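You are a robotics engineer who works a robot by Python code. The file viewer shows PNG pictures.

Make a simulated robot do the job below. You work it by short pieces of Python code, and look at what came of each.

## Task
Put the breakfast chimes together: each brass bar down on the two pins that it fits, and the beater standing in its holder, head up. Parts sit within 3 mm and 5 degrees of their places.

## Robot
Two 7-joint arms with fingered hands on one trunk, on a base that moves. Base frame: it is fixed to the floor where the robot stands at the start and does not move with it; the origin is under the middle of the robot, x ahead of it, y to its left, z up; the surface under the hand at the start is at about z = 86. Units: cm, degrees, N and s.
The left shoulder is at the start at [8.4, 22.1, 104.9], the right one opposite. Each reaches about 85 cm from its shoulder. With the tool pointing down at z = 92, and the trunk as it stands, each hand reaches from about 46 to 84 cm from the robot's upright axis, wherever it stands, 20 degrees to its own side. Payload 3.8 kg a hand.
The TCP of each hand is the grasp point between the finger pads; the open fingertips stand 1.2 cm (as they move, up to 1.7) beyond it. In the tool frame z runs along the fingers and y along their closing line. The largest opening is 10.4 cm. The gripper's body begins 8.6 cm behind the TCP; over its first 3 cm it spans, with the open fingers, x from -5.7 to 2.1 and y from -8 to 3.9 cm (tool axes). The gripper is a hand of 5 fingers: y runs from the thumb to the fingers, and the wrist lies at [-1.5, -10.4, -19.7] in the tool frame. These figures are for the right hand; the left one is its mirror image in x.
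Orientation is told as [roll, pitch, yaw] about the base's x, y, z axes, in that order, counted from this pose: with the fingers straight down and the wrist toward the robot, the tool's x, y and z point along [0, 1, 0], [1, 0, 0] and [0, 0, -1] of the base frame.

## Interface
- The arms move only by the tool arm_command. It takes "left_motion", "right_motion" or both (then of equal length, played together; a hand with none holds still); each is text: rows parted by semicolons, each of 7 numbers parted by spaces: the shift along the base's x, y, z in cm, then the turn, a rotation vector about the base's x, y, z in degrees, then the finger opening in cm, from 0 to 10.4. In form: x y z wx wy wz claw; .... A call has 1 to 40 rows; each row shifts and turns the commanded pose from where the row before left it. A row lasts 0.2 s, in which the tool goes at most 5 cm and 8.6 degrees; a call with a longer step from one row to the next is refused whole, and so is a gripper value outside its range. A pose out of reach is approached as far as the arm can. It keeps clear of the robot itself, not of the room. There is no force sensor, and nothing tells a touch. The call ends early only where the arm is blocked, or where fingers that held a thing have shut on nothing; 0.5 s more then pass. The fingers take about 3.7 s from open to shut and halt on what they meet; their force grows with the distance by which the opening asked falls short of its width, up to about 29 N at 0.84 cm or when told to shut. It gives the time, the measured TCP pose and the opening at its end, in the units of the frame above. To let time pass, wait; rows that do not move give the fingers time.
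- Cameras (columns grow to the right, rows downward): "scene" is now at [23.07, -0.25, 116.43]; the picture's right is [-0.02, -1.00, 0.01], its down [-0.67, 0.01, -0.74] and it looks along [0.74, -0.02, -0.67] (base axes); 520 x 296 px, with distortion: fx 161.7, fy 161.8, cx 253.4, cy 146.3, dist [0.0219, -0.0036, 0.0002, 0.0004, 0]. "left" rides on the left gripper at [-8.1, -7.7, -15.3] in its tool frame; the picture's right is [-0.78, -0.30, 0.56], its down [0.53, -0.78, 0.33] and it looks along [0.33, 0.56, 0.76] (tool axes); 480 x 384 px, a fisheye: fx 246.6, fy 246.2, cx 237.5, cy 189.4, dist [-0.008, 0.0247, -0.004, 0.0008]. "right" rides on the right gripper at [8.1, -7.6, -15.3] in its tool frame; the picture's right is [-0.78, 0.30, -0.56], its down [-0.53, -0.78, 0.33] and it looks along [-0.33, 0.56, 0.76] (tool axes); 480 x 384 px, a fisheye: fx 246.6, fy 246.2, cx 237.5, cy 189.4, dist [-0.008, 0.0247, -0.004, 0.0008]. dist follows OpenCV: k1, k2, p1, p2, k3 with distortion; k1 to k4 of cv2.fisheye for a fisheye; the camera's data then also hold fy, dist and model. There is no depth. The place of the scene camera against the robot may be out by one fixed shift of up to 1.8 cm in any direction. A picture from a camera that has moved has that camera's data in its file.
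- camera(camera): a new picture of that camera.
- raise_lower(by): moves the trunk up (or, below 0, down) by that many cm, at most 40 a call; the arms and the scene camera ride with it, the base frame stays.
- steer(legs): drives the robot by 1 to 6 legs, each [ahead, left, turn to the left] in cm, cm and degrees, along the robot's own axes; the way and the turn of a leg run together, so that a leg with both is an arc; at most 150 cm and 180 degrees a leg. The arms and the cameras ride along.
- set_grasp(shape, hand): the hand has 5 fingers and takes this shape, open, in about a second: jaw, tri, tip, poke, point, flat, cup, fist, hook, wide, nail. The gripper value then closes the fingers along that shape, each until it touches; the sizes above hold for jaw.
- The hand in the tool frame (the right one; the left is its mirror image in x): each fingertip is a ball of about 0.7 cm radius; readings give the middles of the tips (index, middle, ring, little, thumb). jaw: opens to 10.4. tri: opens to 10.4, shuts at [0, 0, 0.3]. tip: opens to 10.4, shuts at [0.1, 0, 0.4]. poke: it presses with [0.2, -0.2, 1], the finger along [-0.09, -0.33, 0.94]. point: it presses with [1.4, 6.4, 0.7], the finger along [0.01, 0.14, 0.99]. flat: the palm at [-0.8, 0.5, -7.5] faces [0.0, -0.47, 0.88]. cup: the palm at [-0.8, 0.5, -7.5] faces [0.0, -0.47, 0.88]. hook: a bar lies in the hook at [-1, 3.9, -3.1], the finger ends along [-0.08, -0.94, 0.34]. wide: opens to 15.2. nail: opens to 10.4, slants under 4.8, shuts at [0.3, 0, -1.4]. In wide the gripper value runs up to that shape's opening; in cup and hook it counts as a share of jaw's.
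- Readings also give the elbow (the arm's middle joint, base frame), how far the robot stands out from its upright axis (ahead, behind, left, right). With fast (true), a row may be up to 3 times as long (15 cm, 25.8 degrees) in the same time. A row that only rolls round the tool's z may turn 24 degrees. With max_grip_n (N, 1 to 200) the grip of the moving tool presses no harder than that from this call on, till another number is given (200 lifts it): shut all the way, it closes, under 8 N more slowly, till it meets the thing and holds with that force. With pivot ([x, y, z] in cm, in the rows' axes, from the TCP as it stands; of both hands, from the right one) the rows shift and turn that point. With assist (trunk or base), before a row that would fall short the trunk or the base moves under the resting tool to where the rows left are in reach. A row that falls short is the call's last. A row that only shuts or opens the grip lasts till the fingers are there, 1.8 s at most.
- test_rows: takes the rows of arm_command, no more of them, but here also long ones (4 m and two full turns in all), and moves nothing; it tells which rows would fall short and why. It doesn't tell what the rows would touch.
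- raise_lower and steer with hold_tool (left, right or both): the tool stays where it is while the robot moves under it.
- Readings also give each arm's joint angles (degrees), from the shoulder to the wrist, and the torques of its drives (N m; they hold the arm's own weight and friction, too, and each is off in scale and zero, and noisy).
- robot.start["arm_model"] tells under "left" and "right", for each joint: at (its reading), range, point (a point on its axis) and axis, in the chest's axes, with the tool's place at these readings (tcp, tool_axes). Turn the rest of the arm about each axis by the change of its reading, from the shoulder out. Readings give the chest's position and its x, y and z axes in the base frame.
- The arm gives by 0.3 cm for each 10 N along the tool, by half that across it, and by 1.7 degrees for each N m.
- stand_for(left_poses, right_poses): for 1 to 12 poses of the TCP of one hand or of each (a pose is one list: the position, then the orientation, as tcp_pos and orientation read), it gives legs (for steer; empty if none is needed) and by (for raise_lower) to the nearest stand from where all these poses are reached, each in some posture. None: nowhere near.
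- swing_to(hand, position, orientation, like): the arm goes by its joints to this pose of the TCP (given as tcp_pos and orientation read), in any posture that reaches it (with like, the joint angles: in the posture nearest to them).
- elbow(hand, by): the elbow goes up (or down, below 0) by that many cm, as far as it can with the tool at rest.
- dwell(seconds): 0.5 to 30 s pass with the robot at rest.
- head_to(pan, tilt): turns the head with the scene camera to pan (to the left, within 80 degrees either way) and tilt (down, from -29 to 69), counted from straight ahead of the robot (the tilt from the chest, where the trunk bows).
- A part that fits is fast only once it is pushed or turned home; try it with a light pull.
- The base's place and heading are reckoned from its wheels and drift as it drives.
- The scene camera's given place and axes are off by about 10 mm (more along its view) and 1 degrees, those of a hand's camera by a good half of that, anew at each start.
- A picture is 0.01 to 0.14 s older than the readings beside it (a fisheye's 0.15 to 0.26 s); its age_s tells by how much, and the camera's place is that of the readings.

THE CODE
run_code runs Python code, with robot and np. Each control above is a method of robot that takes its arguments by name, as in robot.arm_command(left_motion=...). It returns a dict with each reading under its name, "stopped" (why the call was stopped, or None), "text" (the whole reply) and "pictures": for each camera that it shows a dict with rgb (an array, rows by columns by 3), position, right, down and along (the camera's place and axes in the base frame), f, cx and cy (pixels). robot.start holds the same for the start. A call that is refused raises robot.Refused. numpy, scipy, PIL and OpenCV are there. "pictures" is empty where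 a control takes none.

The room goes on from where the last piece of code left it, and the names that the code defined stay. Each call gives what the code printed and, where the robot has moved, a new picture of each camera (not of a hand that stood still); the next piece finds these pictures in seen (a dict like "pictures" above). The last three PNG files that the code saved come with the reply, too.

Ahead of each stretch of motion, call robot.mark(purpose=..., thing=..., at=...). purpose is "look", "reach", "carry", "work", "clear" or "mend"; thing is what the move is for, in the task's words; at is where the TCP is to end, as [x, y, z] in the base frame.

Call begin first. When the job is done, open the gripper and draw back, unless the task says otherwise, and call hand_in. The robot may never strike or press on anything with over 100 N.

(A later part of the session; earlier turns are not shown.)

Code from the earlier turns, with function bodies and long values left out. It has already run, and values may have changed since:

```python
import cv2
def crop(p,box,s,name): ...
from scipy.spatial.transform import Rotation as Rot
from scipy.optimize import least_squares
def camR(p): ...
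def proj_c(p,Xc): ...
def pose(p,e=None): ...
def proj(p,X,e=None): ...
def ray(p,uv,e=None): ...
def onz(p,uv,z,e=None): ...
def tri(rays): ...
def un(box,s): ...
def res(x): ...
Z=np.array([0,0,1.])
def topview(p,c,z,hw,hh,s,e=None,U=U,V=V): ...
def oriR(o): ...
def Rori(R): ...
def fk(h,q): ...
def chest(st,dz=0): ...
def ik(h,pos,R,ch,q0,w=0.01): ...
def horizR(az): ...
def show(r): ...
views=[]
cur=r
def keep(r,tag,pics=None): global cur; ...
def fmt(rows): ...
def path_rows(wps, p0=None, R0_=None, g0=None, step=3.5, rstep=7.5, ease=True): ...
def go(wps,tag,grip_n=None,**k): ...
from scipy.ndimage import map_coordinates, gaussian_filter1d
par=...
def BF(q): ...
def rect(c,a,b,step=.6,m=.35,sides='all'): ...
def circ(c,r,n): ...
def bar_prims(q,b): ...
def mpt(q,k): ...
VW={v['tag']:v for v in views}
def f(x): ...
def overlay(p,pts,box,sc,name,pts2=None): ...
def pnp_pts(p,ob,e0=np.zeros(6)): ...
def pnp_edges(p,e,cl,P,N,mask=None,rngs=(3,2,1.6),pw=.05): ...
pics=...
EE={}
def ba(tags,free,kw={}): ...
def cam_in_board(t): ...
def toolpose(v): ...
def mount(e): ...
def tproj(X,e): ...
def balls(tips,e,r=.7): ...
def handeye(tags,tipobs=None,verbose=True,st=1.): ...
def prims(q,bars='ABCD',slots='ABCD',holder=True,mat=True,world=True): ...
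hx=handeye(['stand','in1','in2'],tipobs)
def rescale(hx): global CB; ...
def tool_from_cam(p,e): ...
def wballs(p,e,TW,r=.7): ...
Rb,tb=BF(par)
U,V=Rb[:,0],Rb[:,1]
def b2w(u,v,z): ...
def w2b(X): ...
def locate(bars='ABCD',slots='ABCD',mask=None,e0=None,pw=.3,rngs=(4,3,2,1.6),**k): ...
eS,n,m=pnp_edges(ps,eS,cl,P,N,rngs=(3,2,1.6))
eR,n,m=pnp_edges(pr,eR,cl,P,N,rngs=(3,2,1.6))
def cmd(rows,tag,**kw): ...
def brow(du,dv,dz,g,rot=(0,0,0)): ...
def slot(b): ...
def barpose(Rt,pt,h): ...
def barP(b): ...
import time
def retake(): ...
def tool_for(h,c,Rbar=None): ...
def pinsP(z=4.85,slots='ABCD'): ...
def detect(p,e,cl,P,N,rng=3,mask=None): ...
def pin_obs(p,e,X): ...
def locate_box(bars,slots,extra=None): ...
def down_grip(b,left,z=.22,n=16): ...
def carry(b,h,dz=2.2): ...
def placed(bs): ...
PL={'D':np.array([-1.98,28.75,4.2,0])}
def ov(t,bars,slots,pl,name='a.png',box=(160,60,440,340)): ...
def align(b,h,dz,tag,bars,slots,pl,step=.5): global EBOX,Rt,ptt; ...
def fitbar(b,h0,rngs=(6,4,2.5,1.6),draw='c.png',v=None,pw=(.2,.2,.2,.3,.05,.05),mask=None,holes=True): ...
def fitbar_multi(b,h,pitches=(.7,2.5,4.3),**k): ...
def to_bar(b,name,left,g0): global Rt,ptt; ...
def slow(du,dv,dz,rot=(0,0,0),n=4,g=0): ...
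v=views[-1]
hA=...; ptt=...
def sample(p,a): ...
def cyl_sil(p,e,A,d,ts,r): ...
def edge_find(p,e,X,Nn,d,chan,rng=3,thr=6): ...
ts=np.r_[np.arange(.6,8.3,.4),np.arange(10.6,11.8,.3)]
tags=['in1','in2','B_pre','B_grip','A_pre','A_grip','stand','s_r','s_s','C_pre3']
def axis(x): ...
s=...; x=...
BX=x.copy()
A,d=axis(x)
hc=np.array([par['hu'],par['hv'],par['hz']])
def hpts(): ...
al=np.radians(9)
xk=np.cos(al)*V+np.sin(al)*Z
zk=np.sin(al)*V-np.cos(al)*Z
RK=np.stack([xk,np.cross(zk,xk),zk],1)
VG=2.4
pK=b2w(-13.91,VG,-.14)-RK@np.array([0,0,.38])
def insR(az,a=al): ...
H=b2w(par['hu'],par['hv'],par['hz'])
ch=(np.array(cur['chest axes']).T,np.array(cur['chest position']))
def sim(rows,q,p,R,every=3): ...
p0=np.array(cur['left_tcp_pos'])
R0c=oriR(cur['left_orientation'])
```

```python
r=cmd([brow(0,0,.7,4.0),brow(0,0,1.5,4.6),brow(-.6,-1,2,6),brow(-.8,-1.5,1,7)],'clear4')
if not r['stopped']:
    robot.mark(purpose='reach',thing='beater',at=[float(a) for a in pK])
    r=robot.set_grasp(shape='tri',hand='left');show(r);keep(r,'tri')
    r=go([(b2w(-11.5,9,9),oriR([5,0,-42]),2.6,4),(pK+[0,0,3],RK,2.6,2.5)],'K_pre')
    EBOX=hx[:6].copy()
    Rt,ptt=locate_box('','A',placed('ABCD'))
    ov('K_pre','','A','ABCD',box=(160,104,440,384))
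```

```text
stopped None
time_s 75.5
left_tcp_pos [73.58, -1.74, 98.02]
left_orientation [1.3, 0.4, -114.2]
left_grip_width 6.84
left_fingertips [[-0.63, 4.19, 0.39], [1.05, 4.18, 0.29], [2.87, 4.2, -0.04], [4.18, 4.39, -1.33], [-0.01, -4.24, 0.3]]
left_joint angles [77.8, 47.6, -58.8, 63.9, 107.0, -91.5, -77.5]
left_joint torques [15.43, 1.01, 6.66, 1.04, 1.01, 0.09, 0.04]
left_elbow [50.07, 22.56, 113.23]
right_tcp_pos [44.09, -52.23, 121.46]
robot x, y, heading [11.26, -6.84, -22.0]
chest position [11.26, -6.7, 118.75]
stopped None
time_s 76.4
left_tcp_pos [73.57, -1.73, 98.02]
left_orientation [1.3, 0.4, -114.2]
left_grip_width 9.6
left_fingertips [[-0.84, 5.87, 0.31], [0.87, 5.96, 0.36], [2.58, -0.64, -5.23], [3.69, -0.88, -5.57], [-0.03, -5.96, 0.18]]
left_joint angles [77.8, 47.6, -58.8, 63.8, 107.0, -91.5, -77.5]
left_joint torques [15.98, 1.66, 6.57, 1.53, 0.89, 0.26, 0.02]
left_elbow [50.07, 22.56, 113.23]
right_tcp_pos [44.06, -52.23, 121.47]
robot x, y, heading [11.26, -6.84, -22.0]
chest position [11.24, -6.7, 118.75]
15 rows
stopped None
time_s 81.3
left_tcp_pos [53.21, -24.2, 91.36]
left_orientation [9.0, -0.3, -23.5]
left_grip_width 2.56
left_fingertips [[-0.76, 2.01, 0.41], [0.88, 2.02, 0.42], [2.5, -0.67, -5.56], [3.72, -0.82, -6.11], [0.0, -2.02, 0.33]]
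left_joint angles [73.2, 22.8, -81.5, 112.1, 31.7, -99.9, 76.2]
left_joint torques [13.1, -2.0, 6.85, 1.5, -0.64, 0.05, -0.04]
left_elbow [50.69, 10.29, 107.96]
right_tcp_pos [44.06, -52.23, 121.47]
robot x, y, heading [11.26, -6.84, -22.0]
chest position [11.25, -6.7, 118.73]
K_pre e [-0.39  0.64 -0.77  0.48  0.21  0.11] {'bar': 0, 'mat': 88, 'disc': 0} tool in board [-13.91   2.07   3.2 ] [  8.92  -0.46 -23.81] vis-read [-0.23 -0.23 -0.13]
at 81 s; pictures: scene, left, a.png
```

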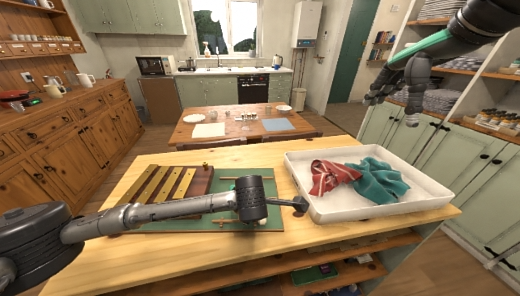

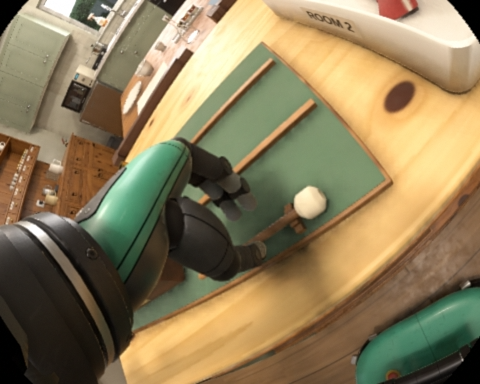

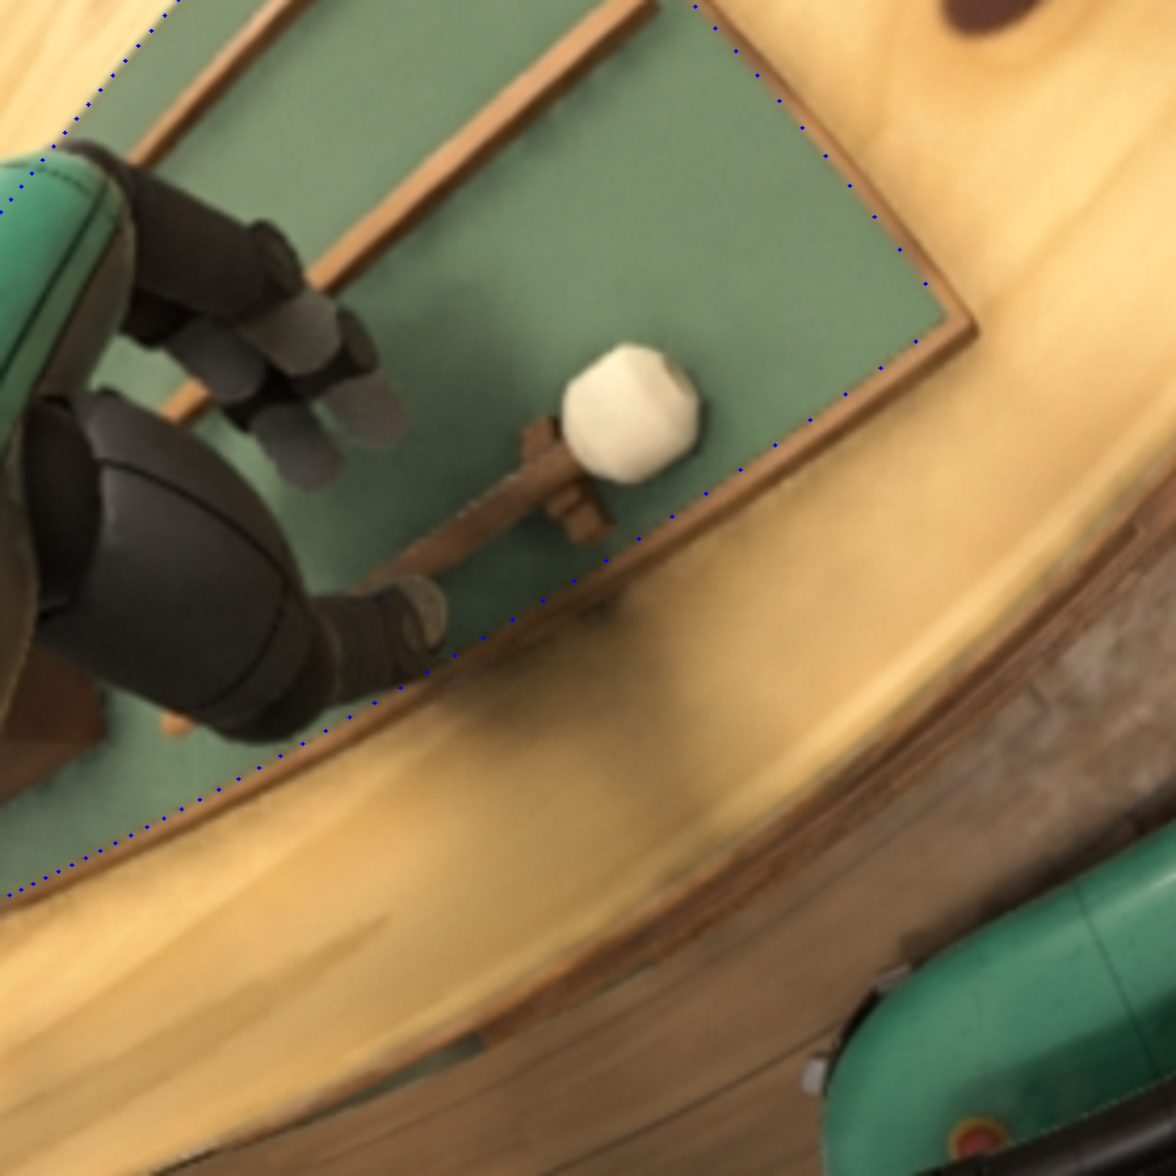

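```python
print(tproj([[10.1,0,1.98],[9,0,1.8],[7,0,1.5],[-5,0,-.4]],hx))
p=pics['K_pre'];e=EE['K_pre'];A,d=axis(BX)
overlay(p,proj(p,cyl_sil(p,e,A,d,np.arange(-4,12.7,.5),.41)[0],e),(160,160,340,310),6,'a.png',tproj([[10.1,0,1.98],[9,0,1.8],[7,0,1.5],[-5,0,-.4]],hx))
EBOX=e.copy()
r=go([(pK,RK,2.2)],'K_down',p0=ptt,R0_=Rt,step=.9)
Rt,ptt=locate_box('','A',placed('ABCD'))
print(w2b(views[-1]['tips']@Rt.T+ptt))
p=pics['K_down'];e=EE['K_down']
overlay(p,proj(p,cyl_sil(p,e,A,d,np.arange(-4,12.7,.5),.41)[0],e),(160,160,340,310),6,'b.png')
```

```text
[[178.44 275.23]
 [184.15 271.35]
 [195.69 263.59]
 [296.59 190.73]]
5 rows
stopped None
time_s 82.7
left_tcp_pos [53.35, -23.99, 88.67]
left_orientation [9.2, -0.1, -22.9]
left_grip_width 2.31
left_fingertips [[-0.79, 1.79, 0.44], [0.91, 1.85, 0.41], [2.5, -0.67, -5.56], [3.61, -0.81, -6.26], [0.01, -1.94, 0.3]]
left_joint angles [70.7, 22.9, -83.3, 110.4, 28.8, -97.4, 77.1]
left_joint torques [10.2, -1.58, 4.53, 2.07, 0.24, 0.17, 0.03]
left_elbow [50.11, 10.74, 106.53]
right_tcp_pos [44.19, -52.06, 121.48]
robot x, y, heading [11.27, -6.84, -22.0]
chest position [11.18, -6.79, 118.82]
K_down e [ 0.16  0.67 -0.24  0.97 -0.48 -0.16] {'bar': 5, 'mat': 74, 'disc': 0} tool in board [-13.55   2.22  -0.16] [  9.19  -1.08 -23.18] vis-read [ 0.02 -0.45 -0.8 ]
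[[-11.75   1.52  -0.69]
 [-11.7    3.19  -0.39]
 [-14.34   3.79   5.71]
 [-14.5    4.78   6.58]
 [-15.49   2.27  -0.49]]
at 83 s; pictures: scene, left, a.png, b.png
```

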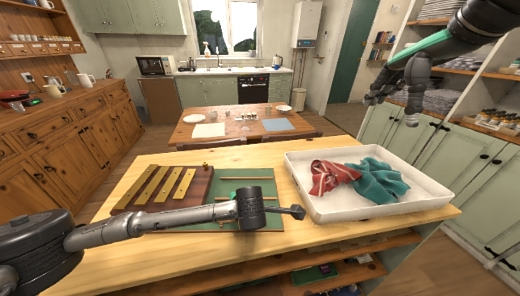

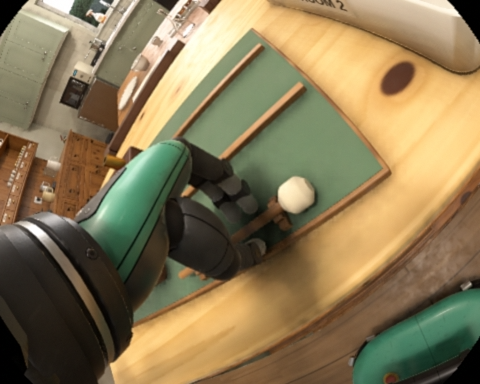

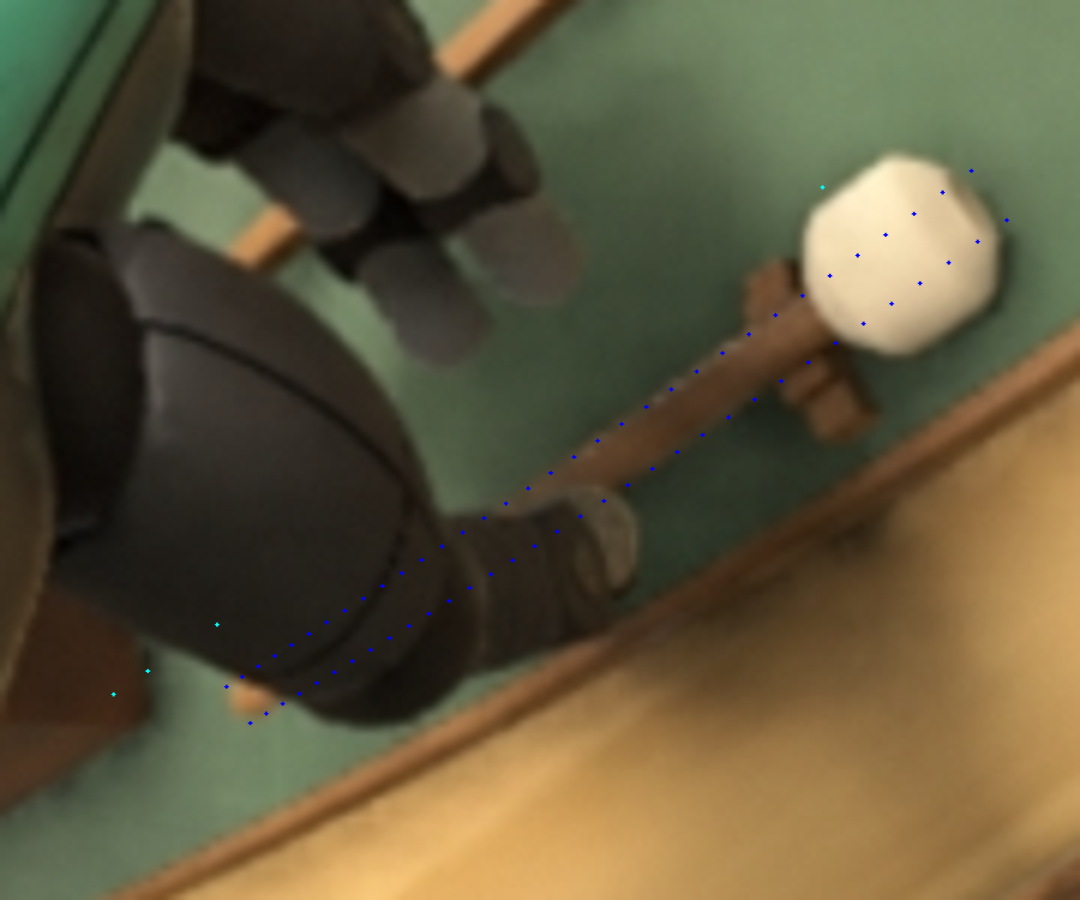

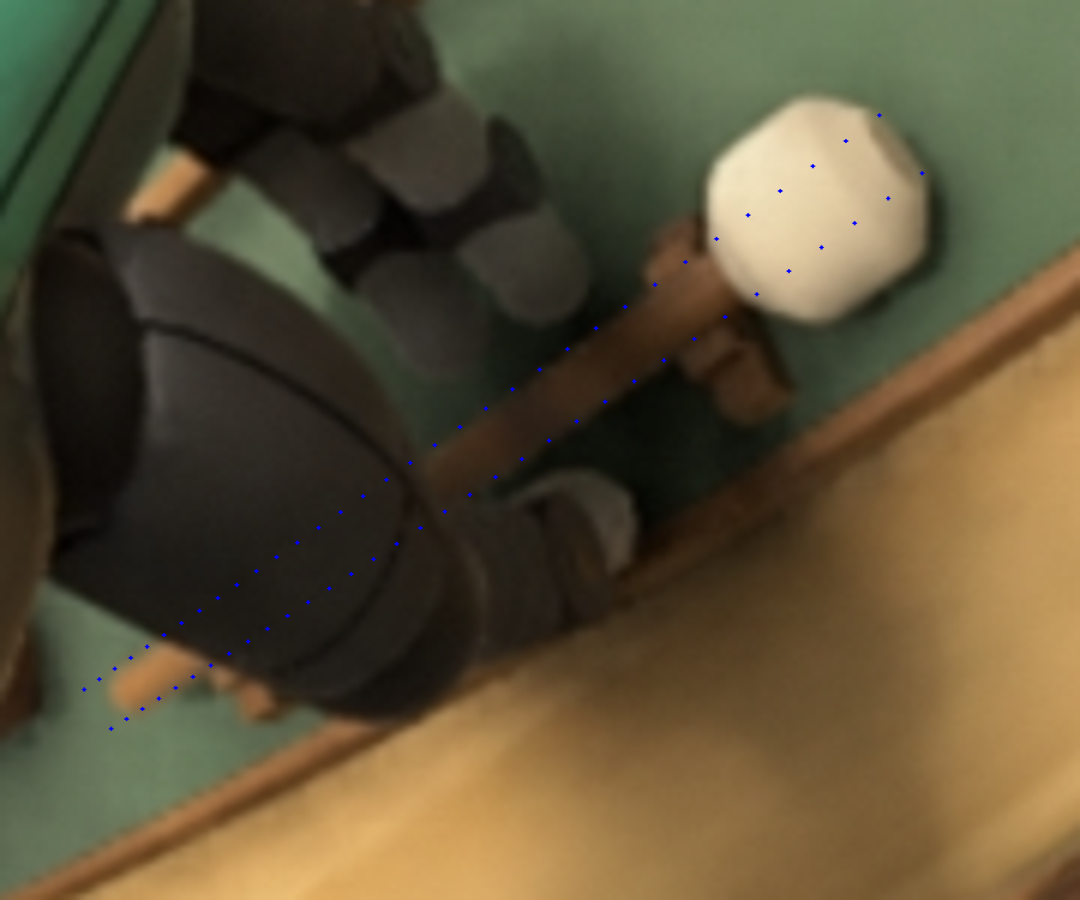

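```python
def head_px(p,guess,rad=26):
    x0,y0=int(guess[0]),int(guess[1]);H_,W_=p['rgb'].shape[:2]
    xa,xb,ya,yb=max(0,x0-rad),min(W_,x0+rad+1),max(0,y0-rad),min(H_,y0+rad+1)
    w=cv2.resize(p['rgb'][ya:yb,xa:xb],None,fx=4,fy=4,interpolation=cv2.INTER_CUBIC).astype(float)
    m=((w[...,0]>w[...,1])&(w[...,1]>.8*w[...,0])&(w[...,2]>.58*w[...,0])&(w[...,0]>125)).astype(np.uint8)
    m=cv2.morphologyEx(m,cv2.MORPH_OPEN,np.ones((9,9),np.uint8))
    n,lab,st,cen=cv2.connectedComponentsWithStats(m);k=lab[int((guess[1]-ya)*4),int((guess[0]-xa)*4)]
    return (cen[k]+.5)/4-.5+[xa,ya],np.sqrt(st[k,4]/np.pi)/4
rs=[]
for t in ['in1','in2','B_pre','B_grip','C_pre3','stand']:
    c,rr=head_px(pics[t],proj(pics[t],b2w(-13.92,-2.6,-.15),EE[t])[0]);rs.append(ray(pics[t],c,EE[t]))
HC,rr=tri(rs);print('head',w2b(HC),np.array(rr))
def loc_beater(t,tailpx):
    v=VW[t];p=pics[t];e0=np.array([-.55,.7,-.65,.4,.2,.15]);e=EE[t].copy();cl,P,N=prims(par,'','',holder=False)
    c,_=head_px(p,proj(p,HC,e)[0]);ts=np.r_[np.arange(.3,3.5,.3),np.arange(11.2,12.2,.3)]
    for it in range(3):
        idx,Q,n=detect(p,e,cl,P,N,2.5);X,Nn=cyl_sil(p,e,A,d,ts,.41);I,Q2,n2=edge_find(p,e,X,Nn,d,np.array([-1,1,0.]),2.5,4)
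        s=least_squares(lambda e:np.r_[.5*((proj(p,P[idx],e)-Q)*n).sum(1),.5*((proj(p,X[I],e)-Q2)*n2).sum(1),proj(p,HC,e)[0]-c,.7*(proj(p,A+12.24*d,e)[0]-tailpx),(e-e0)*[1,1,1,1.5,1.5,1.5]],e,loss='soft_l1',f_scale=.5);e=s.x
    EE[t]=e;v['Rt'],v['pt']=tool_from_cam(p,e);print(t,e,w2b(v['pt']),Rori(v['Rt']),'vis-read',v['pt']-v['pos'],s.fun[-10:-6]);print(w2b(v['tips'][[0,1,4]]@v['Rt'].T+v['pt']))
    return v['Rt'],v['pt']
u6=un((160,160),6)
loc_beater('K_pre',u6(250,695));Rt,ptt=loc_beater('K_down',u6(130,688))
pr=robot.camera(camera='right')['pictures']['right'];crop(pr,(0,130,90,240),9,'a.png')
```

```text
head [-13.89  -2.52   0.18] [0.05 0.03 0.05 0.06 0.02 0.05]
K_pre [-0.46  0.64 -0.83  0.43  0.29  0.17] [-13.94   2.08   3.26] [  8.91  -0.35 -23.84] vis-read [-0.26 -0.21 -0.06] [-0.69 -0.95 -0.16  0.31]
[[-11.93   1.38   2.75]
 [-11.92   3.     3.  ]
 [-15.96   2.15   2.93]]
K_down [-0.43  0.59 -0.72  0.51  0.27  0.15] [-13.8    2.27   0.41] [  8.92  -0.2  -23.27] vis-read [-0.18 -0.3  -0.23] [-0.97 -1.02 -0.08  0.4 ]
[[-12.     1.57  -0.14]
 [-11.95   3.24   0.15]
 [-15.73   2.32   0.11]]
at 83 s; pictures: a.png
```

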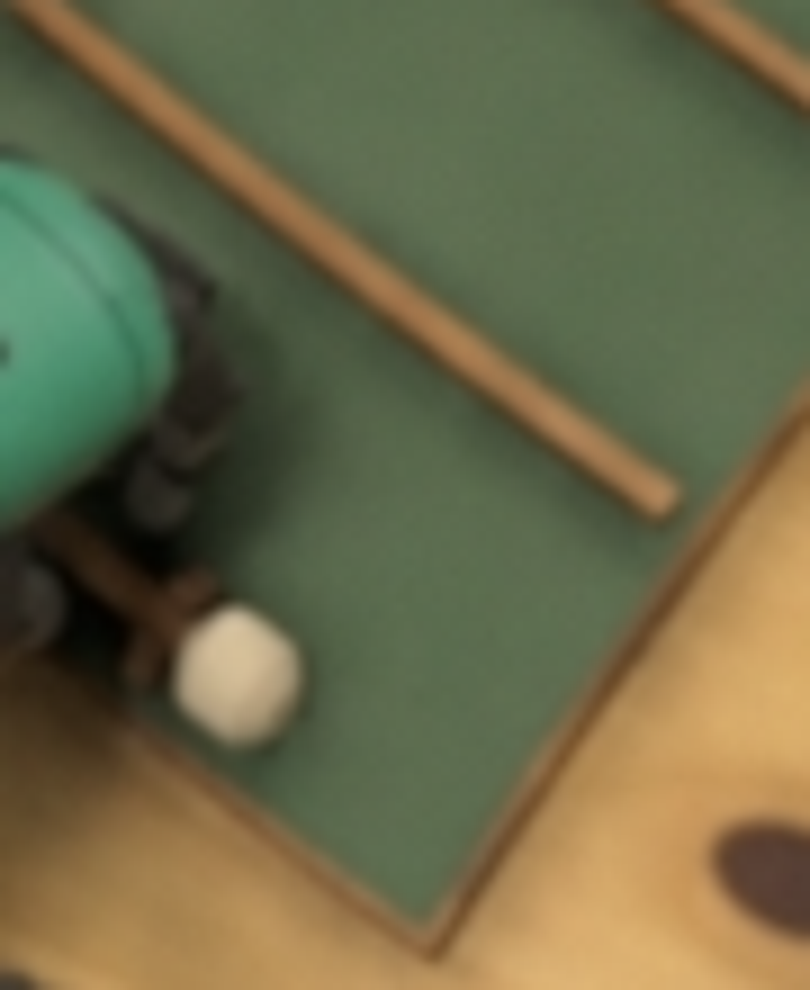

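```python
r=cmd([brow(-.04,0,.15,2.2),brow(0,0,0,0),brow(0,0,0,0)],'K_grip',max_grip_n=11)
crop(views[-1]['pics']['left'],(160,160,340,310),6,'b.png')
pr=robot.camera(camera='right')['pictures']['right'];crop(pr,(0,130,90,240),9,'a.png')
```

```text
stopped None
time_s 85.0
left_tcp_pos [53.2, -23.8, 88.57]
left_orientation [9.1, 0.1, -22.9]
left_grip_width 0.0
left_fingertips [[-0.8, 0.25, 0.41], [0.94, 0.34, 0.4], [2.55, -0.73, -5.61], [3.61, -0.81, -6.26], [-0.03, -0.84, 0.27]]
left_joint angles [70.7, 23.1, -83.2, 110.5, 29.1, -97.6, 77.0]
left_joint torques [12.72, -1.39, 6.0, 1.93, -0.14, 0.27, -0.02]
left_elbow [50.11, 10.74, 106.53]
right_tcp_pos [44.22, -52.06, 121.47]
robot x, y, heading [11.26, -6.84, -22.0]
chest position [11.22, -6.8, 118.81]
at 85 s; pictures: scene, left, b.png, a.png
```

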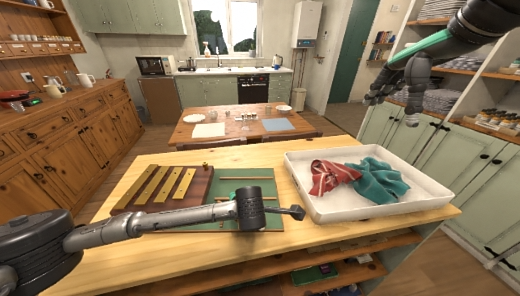

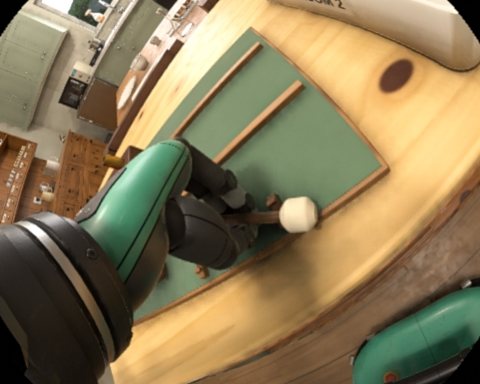

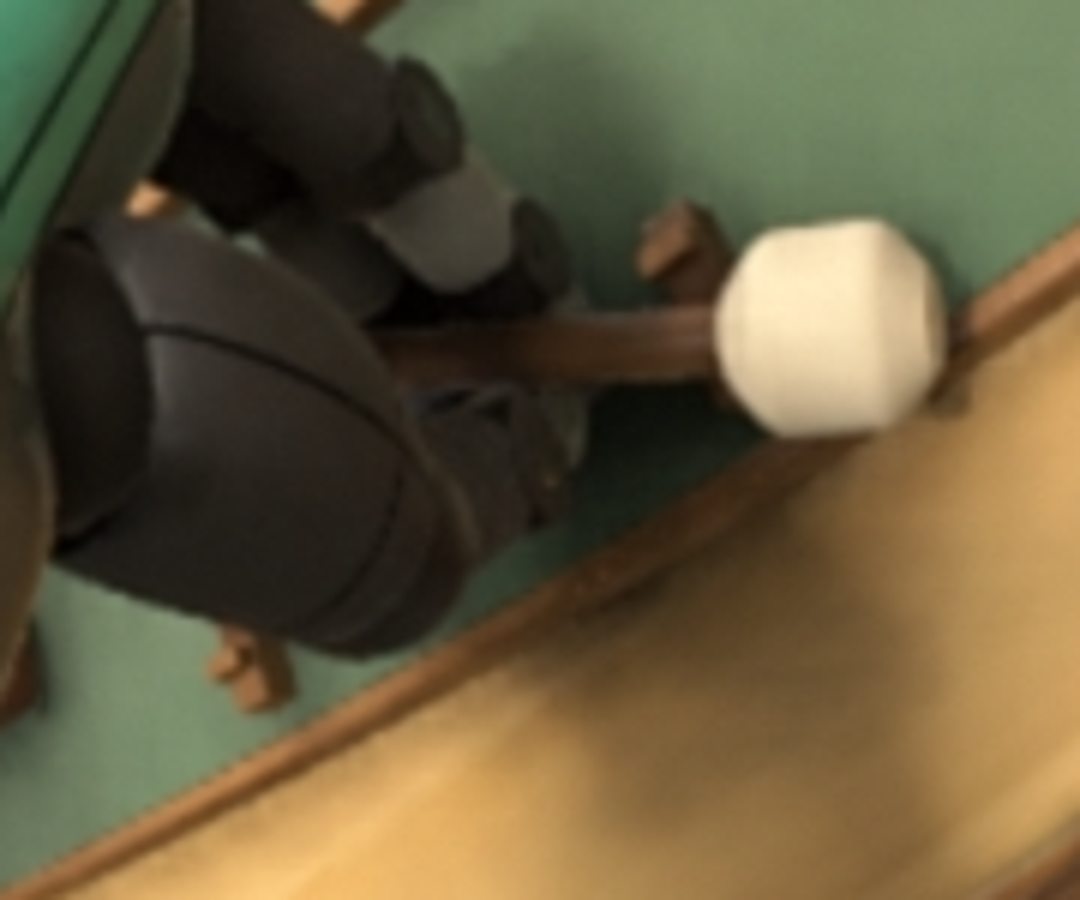

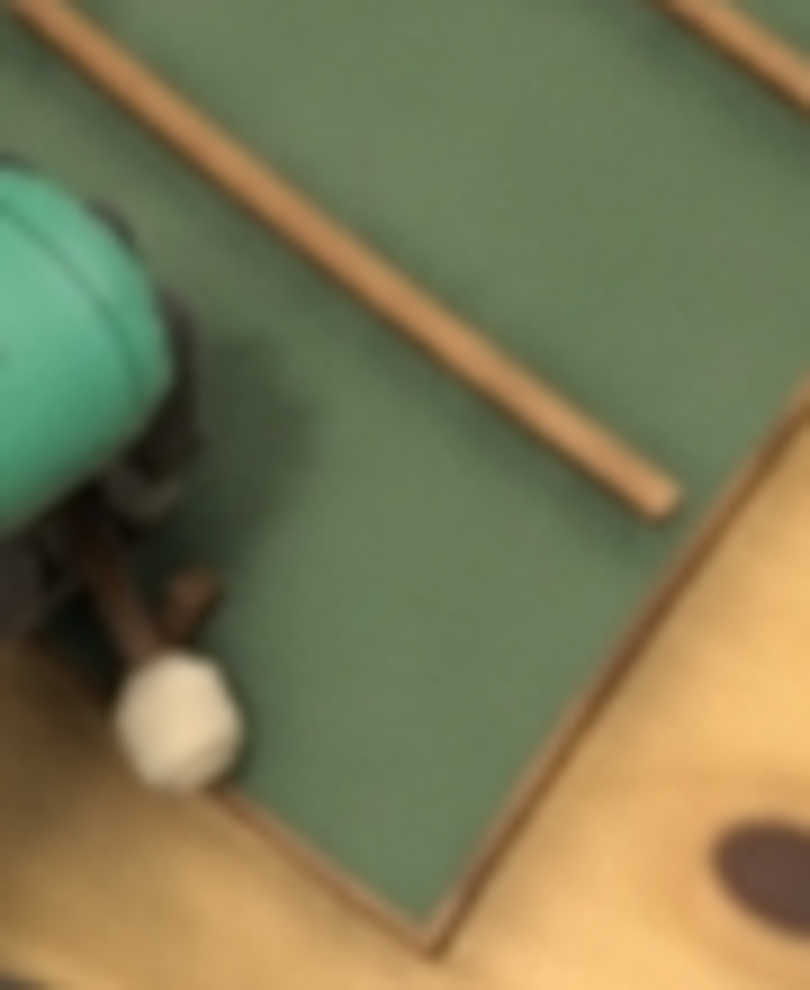

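```python
v=views[-1];p=v['pics']['left'];pics['K_grip']=p;VW['K_grip']=v
def loc_mat(t,e0,w=3):
    v=VW[t];p=pics[t];e=e0.copy();cl,P,N=prims(par,'','',holder=False)
    for rg in (4,2.5,2):
        idx,Q,n=detect(p,e,cl,P,N,rg)
        e=least_squares(lambda e:np.r_[.5*((proj(p,P[idx],e)-Q)*n).sum(1),(e-e0)*w],e,loss='soft_l1',f_scale=.5).x
    EE[t]=e;v['Rt'],v['pt']=tool_from_cam(p,e);print(t,e,w2b(v['pt']),Rori(v['Rt']),'vis-read',v['pt']-v['pos']);return v['Rt'],v['pt']
Rt,ptt=loc_mat('K_grip',EE['K_down'].copy());e=EE['K_grip']
cl,P,N=prims(par,'','');eR2,n,m=pnp_edges(pr,eR.copy(),cl,P,N,rngs=(3,2,1.6),pw=2);print(eR2,n,m)
print('head before, right cam',proj(pr,HC,eR2),un((0,130),9)(238,676))
u9=un((0,130),9)
X,rr=tri([ray(p,u6(831,328),e),ray(pr,u9(179,721),eR2)]);print('head',w2b(X),rr,'tool',Rt.T@(X-ptt))
def plane(p,e,a,b):
    t,v1=ray(p,a,e);_,v2=ray(p,b,e);n=np.cross(v1,v2);return t,n/np.linalg.norm(n)
t1,n1=plane(p,e,u6(400,358),u6(715,341));t2_,n2=plane(pr,eR2,u9(95,552),u9(141,648))
dd=np.cross(n1,n2);print('plane angle',np.degrees(np.arcsin(np.linalg.norm(dd))));dd/=np.linalg.norm(dd);dd*=np.sign(dd@V);print('dir board',dd@Rb,'tool',Rt.T@dd)
for z in (-.1,.1,.3): print('head on z',z,w2b(onz(p,u6(831,328),tb[2]+z,e)))
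crop(v['pics']['scene'],(195,155,315,240),9,'a.png');crop(pr,(0,60,140,260),6,'b.png')
im=(255*(p['rgb']/255.)**.55).astype(np.uint8);crop(im,(140,130,340,310),6,'c.png')
```

```text
K_grip [-0.38  0.57 -0.68  0.49  0.32  0.14] [-13.93   2.31   0.33] [  8.96   0.1  -23.37] vis-read [-0.15 -0.4  -0.21]
[ 0.21  0.93  1.56  0.07 -0.21  0.43] 72 0.08611654438260063
head before, right cam [[ 25.83 204.23]] (26.0, 204.66666666666669)
head [-15.41  -1.91  -0.28] [np.float64(0.010660576255901414), np.float64(0.01066057625588716)] tool [-4.26 -1.48 -0.05]
plane angle 17.469863504251524
dir board [0.4  0.84 0.37] tool [ 0.89  0.4  -0.24]
head on z -0.1 [-15.49  -1.97  -0.1 ]
head on z 0.1 [-15.58  -2.04   0.1 ]
head on z 0.3 [-15.66  -2.12   0.3 ]
at 85 s; pictures: a.png, b.png, c.png
```

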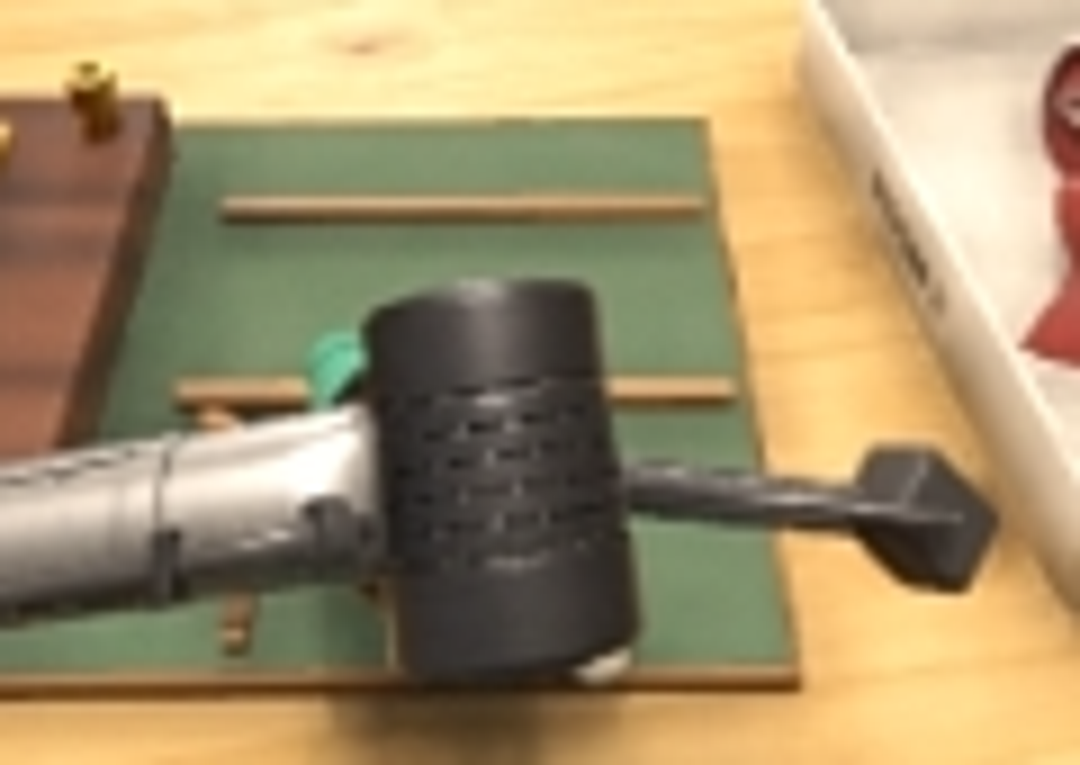

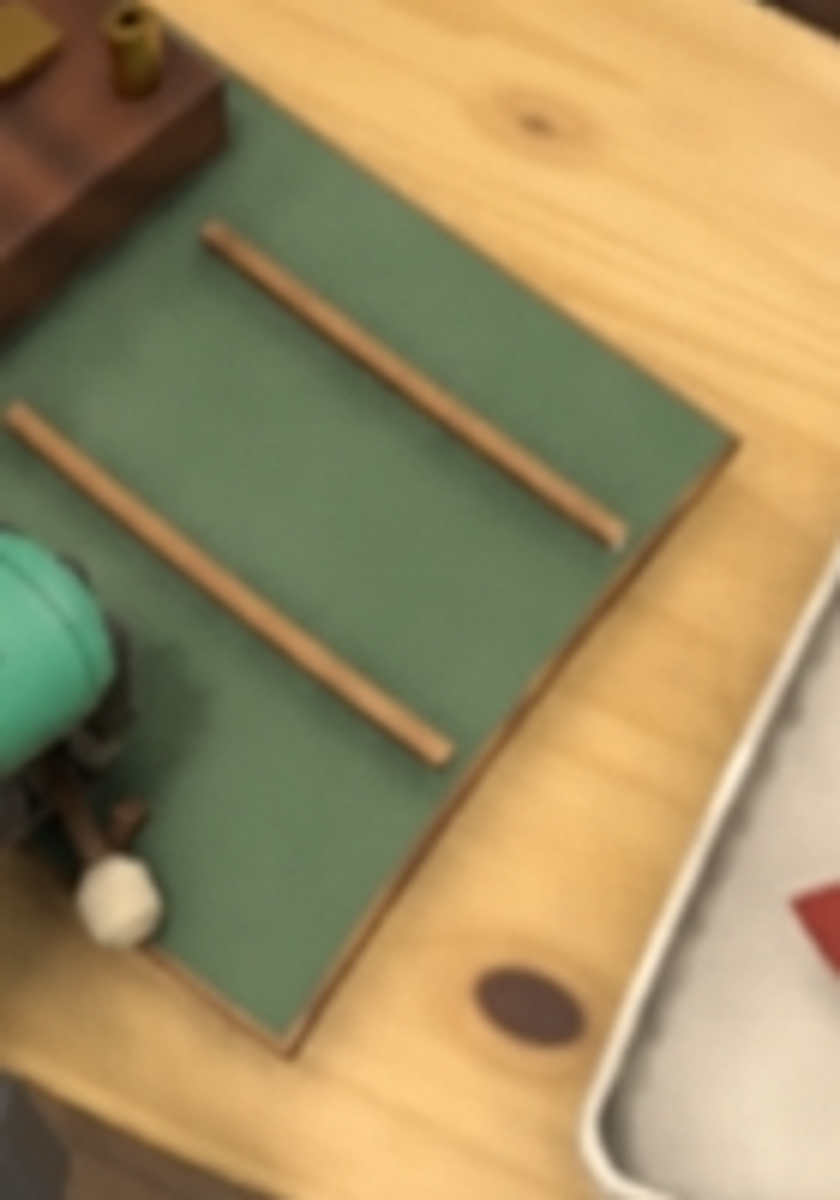

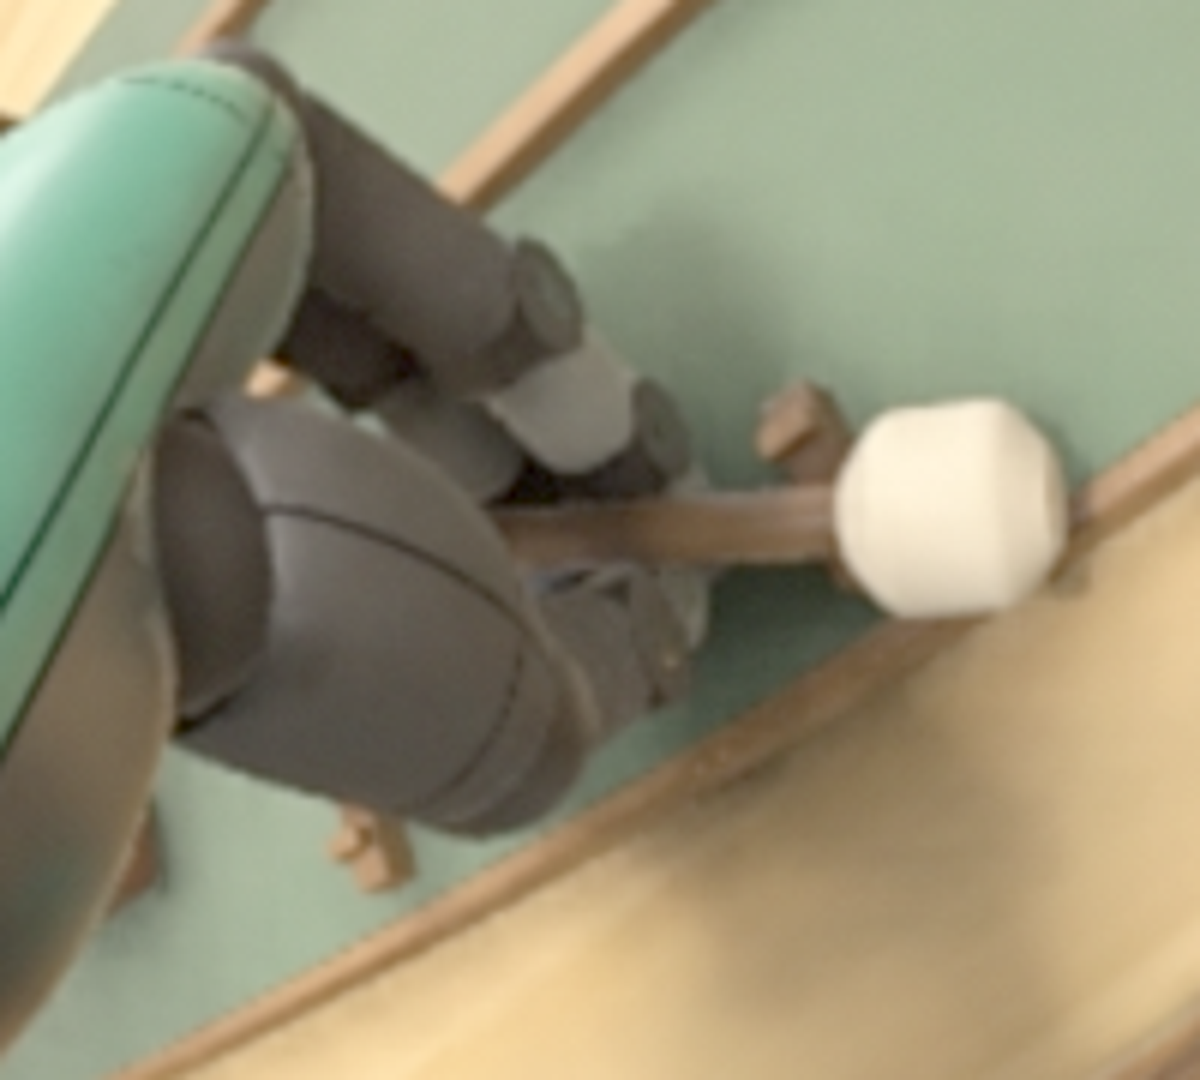

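```python
robot.mark(purpose='mend',thing='beater',at=[float(a) for a in ptt])
r=cmd([brow(.1,0,0,1.3),brow(.1,0,0,1.3),brow(.05,0,0,1.3),brow(.1,0,0,1.7),brow(.05,0,0,1.7),brow(.1,0,0,2.1),brow(.05,0,0,2.1),brow(.1,0,0,2.5),brow(0,0,0,2.5)],'K_rel')
time.sleep(.6);retake()
v=views[-1];p=v['pics']['left'];pics['K_rel']=p;VW['K_rel']=v
Rt,ptt=loc_mat('K_rel',EE['K_grip'].copy())
def bright(p,g=.6): return (255*(p['rgb']/255.)**g).astype(np.uint8)
crop(bright(p),(140,130,340,310),6,'c.png')
pr=robot.camera(camera='right')['pictures']['right'];crop(bright(pr),(0,130,90,240),9,'b.png');crop(v['pics']['scene'],(195,155,315,240),9,'a.png')
```

```text
stopped None
time_s 87.9
left_tcp_pos [53.68, -24.19, 88.58]
left_orientation [9.2, 0.0, -23.0]
left_grip_width 2.64
left_fingertips [[-0.93, 2.25, 0.4], [0.83, 1.99, 0.38], [2.55, -0.73, -5.61], [3.61, -0.81, -6.26], [-0.04, -2.03, 0.26]]
left_joint angles [70.9, 22.9, -82.9, 109.5, 29.2, -96.9, 76.3]
left_joint torques [12.71, -1.84, 6.03, 1.06, -0.31, 0.03, 0.03]
left_elbow [50.25, 10.53, 106.85]
right_tcp_pos [44.19, -52.08, 121.47]
robot x, y, heading [11.27, -6.84, -22.0]
chest position [11.19, -6.81, 118.81]
K_rel [-0.37  0.76 -0.74  0.47  0.3   0.15] [-13.31   2.32   0.41] [  8.82  -0.01 -23.36] vis-read [-0.05 -0.26 -0.14]
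at 88 s; pictures: scene, left, c.png, b.png, a.png
```

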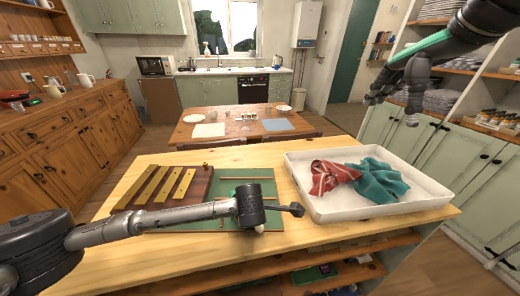

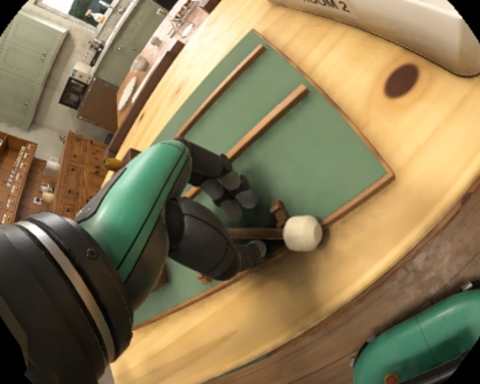

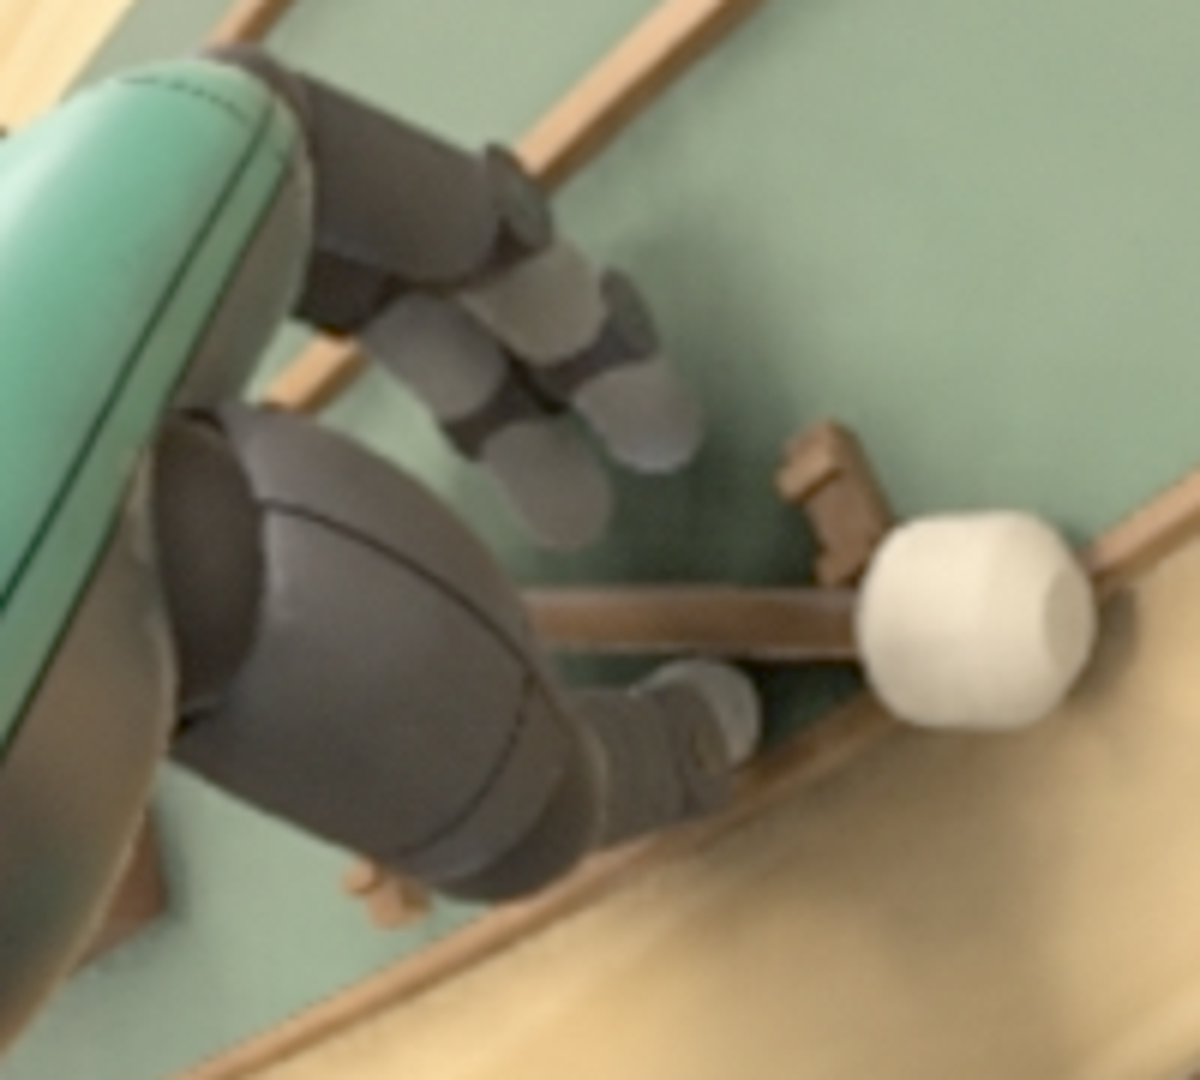

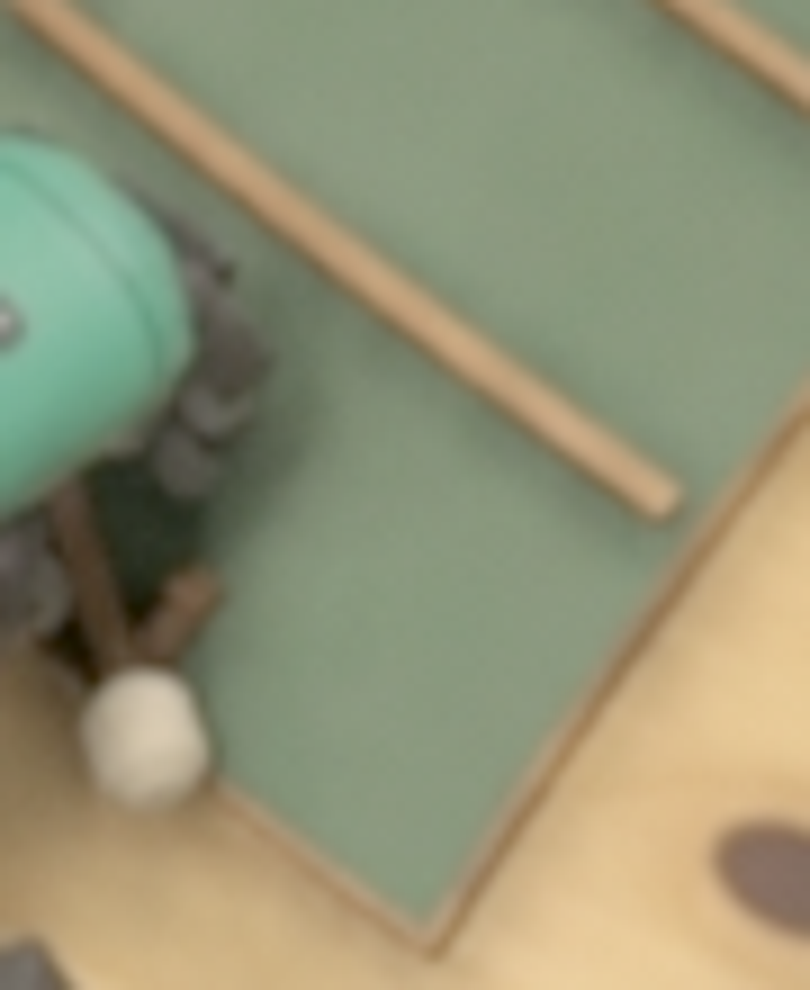

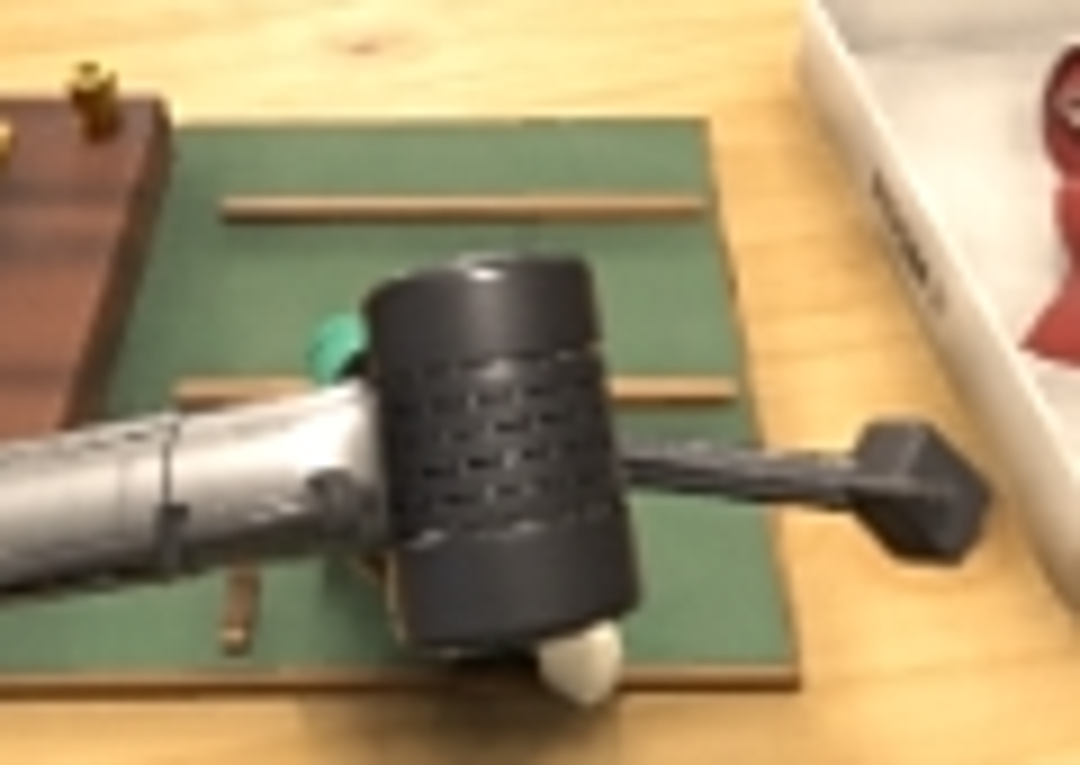

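```python
e=EE['K_rel'];ps=v['pics']['scene']
cl,P,N=prims(par,'','');ex=placed('ABCD');clA,PA,NA=np.r_[cl,ex[0]],np.r_[P,ex[1]],np.r_[N,ex[2]]
eS2,n,m=pnp_edges(ps,eS.copy(),clA,PA,NA,rngs=(3,2,1.6),pw=1);print(eS2,n,m)
eR2,n,m=pnp_edges(pr,eR.copy(),cl,P,N,rngs=(3,2,1.6),pw=2);print(eR2,n,m)
uc6=un((140,130),6);us9=un((195,155),9)
X,rr=tri([ray(p,uc6(976,620),e),ray(pr,u9(145,737),eR2),ray(ps,us9(578,660),eS2)]);print('head',w2b(X),np.array(rr),'tool',Rt.T@(X-ptt))
t1,n1=plane(p,e,uc6(540,620),uc6(855,623));print('head off shaft plane',(X-t1)@n1)
# tail on the mat: axis point 14.8 cm from the head at z=-0.92
for zt in (-.92,-.5):
    s=least_squares(lambda q:[(b2w(q[0],q[1],zt)-t1)@n1,np.linalg.norm(b2w(q[0],q[1],zt)-X)-14.8],[-9,11]);T=b2w(*s.x,zt);dK=(T-X)/14.8;print(w2b(T),dK@Rb,np.degrees(np.arctan2(dK@U,dK@V)))
    th_=v['tips'][4]@Rt.T+ptt-[0,0,.3];print(' thumb',w2b(th_),'dist to axis',np.linalg.norm(np.cross(th_-X,dK)))
    for vv in (-.9,-.5,-.1): print('  at v',vv,w2b(X+dK*(vv-w2b(X)[1])/(dK@V)))
# head size
for t,a,b,C in (('K_rel',uc6(976,511),uc6(976,730),X),('K_down',u6(755,128),u6(880,293),b2w(-13.91,-2.55,-.03))):
    o,v1=ray(pics[t],a,EE[t]);_,v2=ray(pics[t],b,EE[t]);print('dia',np.arccos(v1@v2)*np.linalg.norm(C-o))
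uB=un((305,50),6)
print('block near-end corners',[w2b(onz(pics['K_pre'],u6(*q),tb[2]-.55,EE['K_pre'])) for q in [(838,441),(878,413)]],[w2b(onz(pics['B_grip'],uB(*q),tb[2]-.55,EE['B_grip'])) for q in [(345,177),(378,203)]])
print('cheek',[w2b(onz(pics['K_pre'],u6(*q),tb[2]-.15,EE['K_pre'])) for q in [(792,402),(832,372)]])
```

```text
[ 1.54 -0.25 -0.81  0.36  0.62  0.53] 291 0.0950497860734747
[ 0.25  0.92  1.59  0.07 -0.31  0.45] 66 0.08064433697059288
head [-16.16  -1.56  -0.23] [0.04 0.06 0.09] tool [-3.92 -2.86  0.03]
head off shaft plane 0.008202795035794921
[-8.61 11.15 -0.92] [ 0.51  0.86 -0.05] 30.727193420454913
 thumb [-15.34   2.31  -0.15] dist to axis 1.2948031974882694
  at v -0.9 [-15.77  -0.9   -0.26]
  at v -0.5 [-15.53  -0.5   -0.28]
  at v -0.1 [-15.29  -0.1   -0.3 ]
[-8.64 11.19 -0.5 ] [ 0.51  0.86 -0.02] 30.548750823915185
 thumb [-15.34   2.31  -0.15] dist to axis 1.2671070335037646
  at v -0.9 [-15.77  -0.9   -0.24]
  at v -0.5 [-15.54  -0.5   -0.25]
  at v -0.1 [-15.3   -0.1   -0.26]
dia 2.5360684902905333
dia 2.4922611001668624
block near-end corners [array([-15.48,  -0.27,  -0.55]), array([-15.46,  -0.99,  -0.55])] [array([-15.26,  -0.67,  -0.55]), array([-15.29,   0.1 ,  -0.55])]
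cheek [array([-14.75,  -0.05,  -0.15]), array([-14.72,  -0.79,  -0.15])]
at 88 s; pictures: none, as the robot has not moved
```

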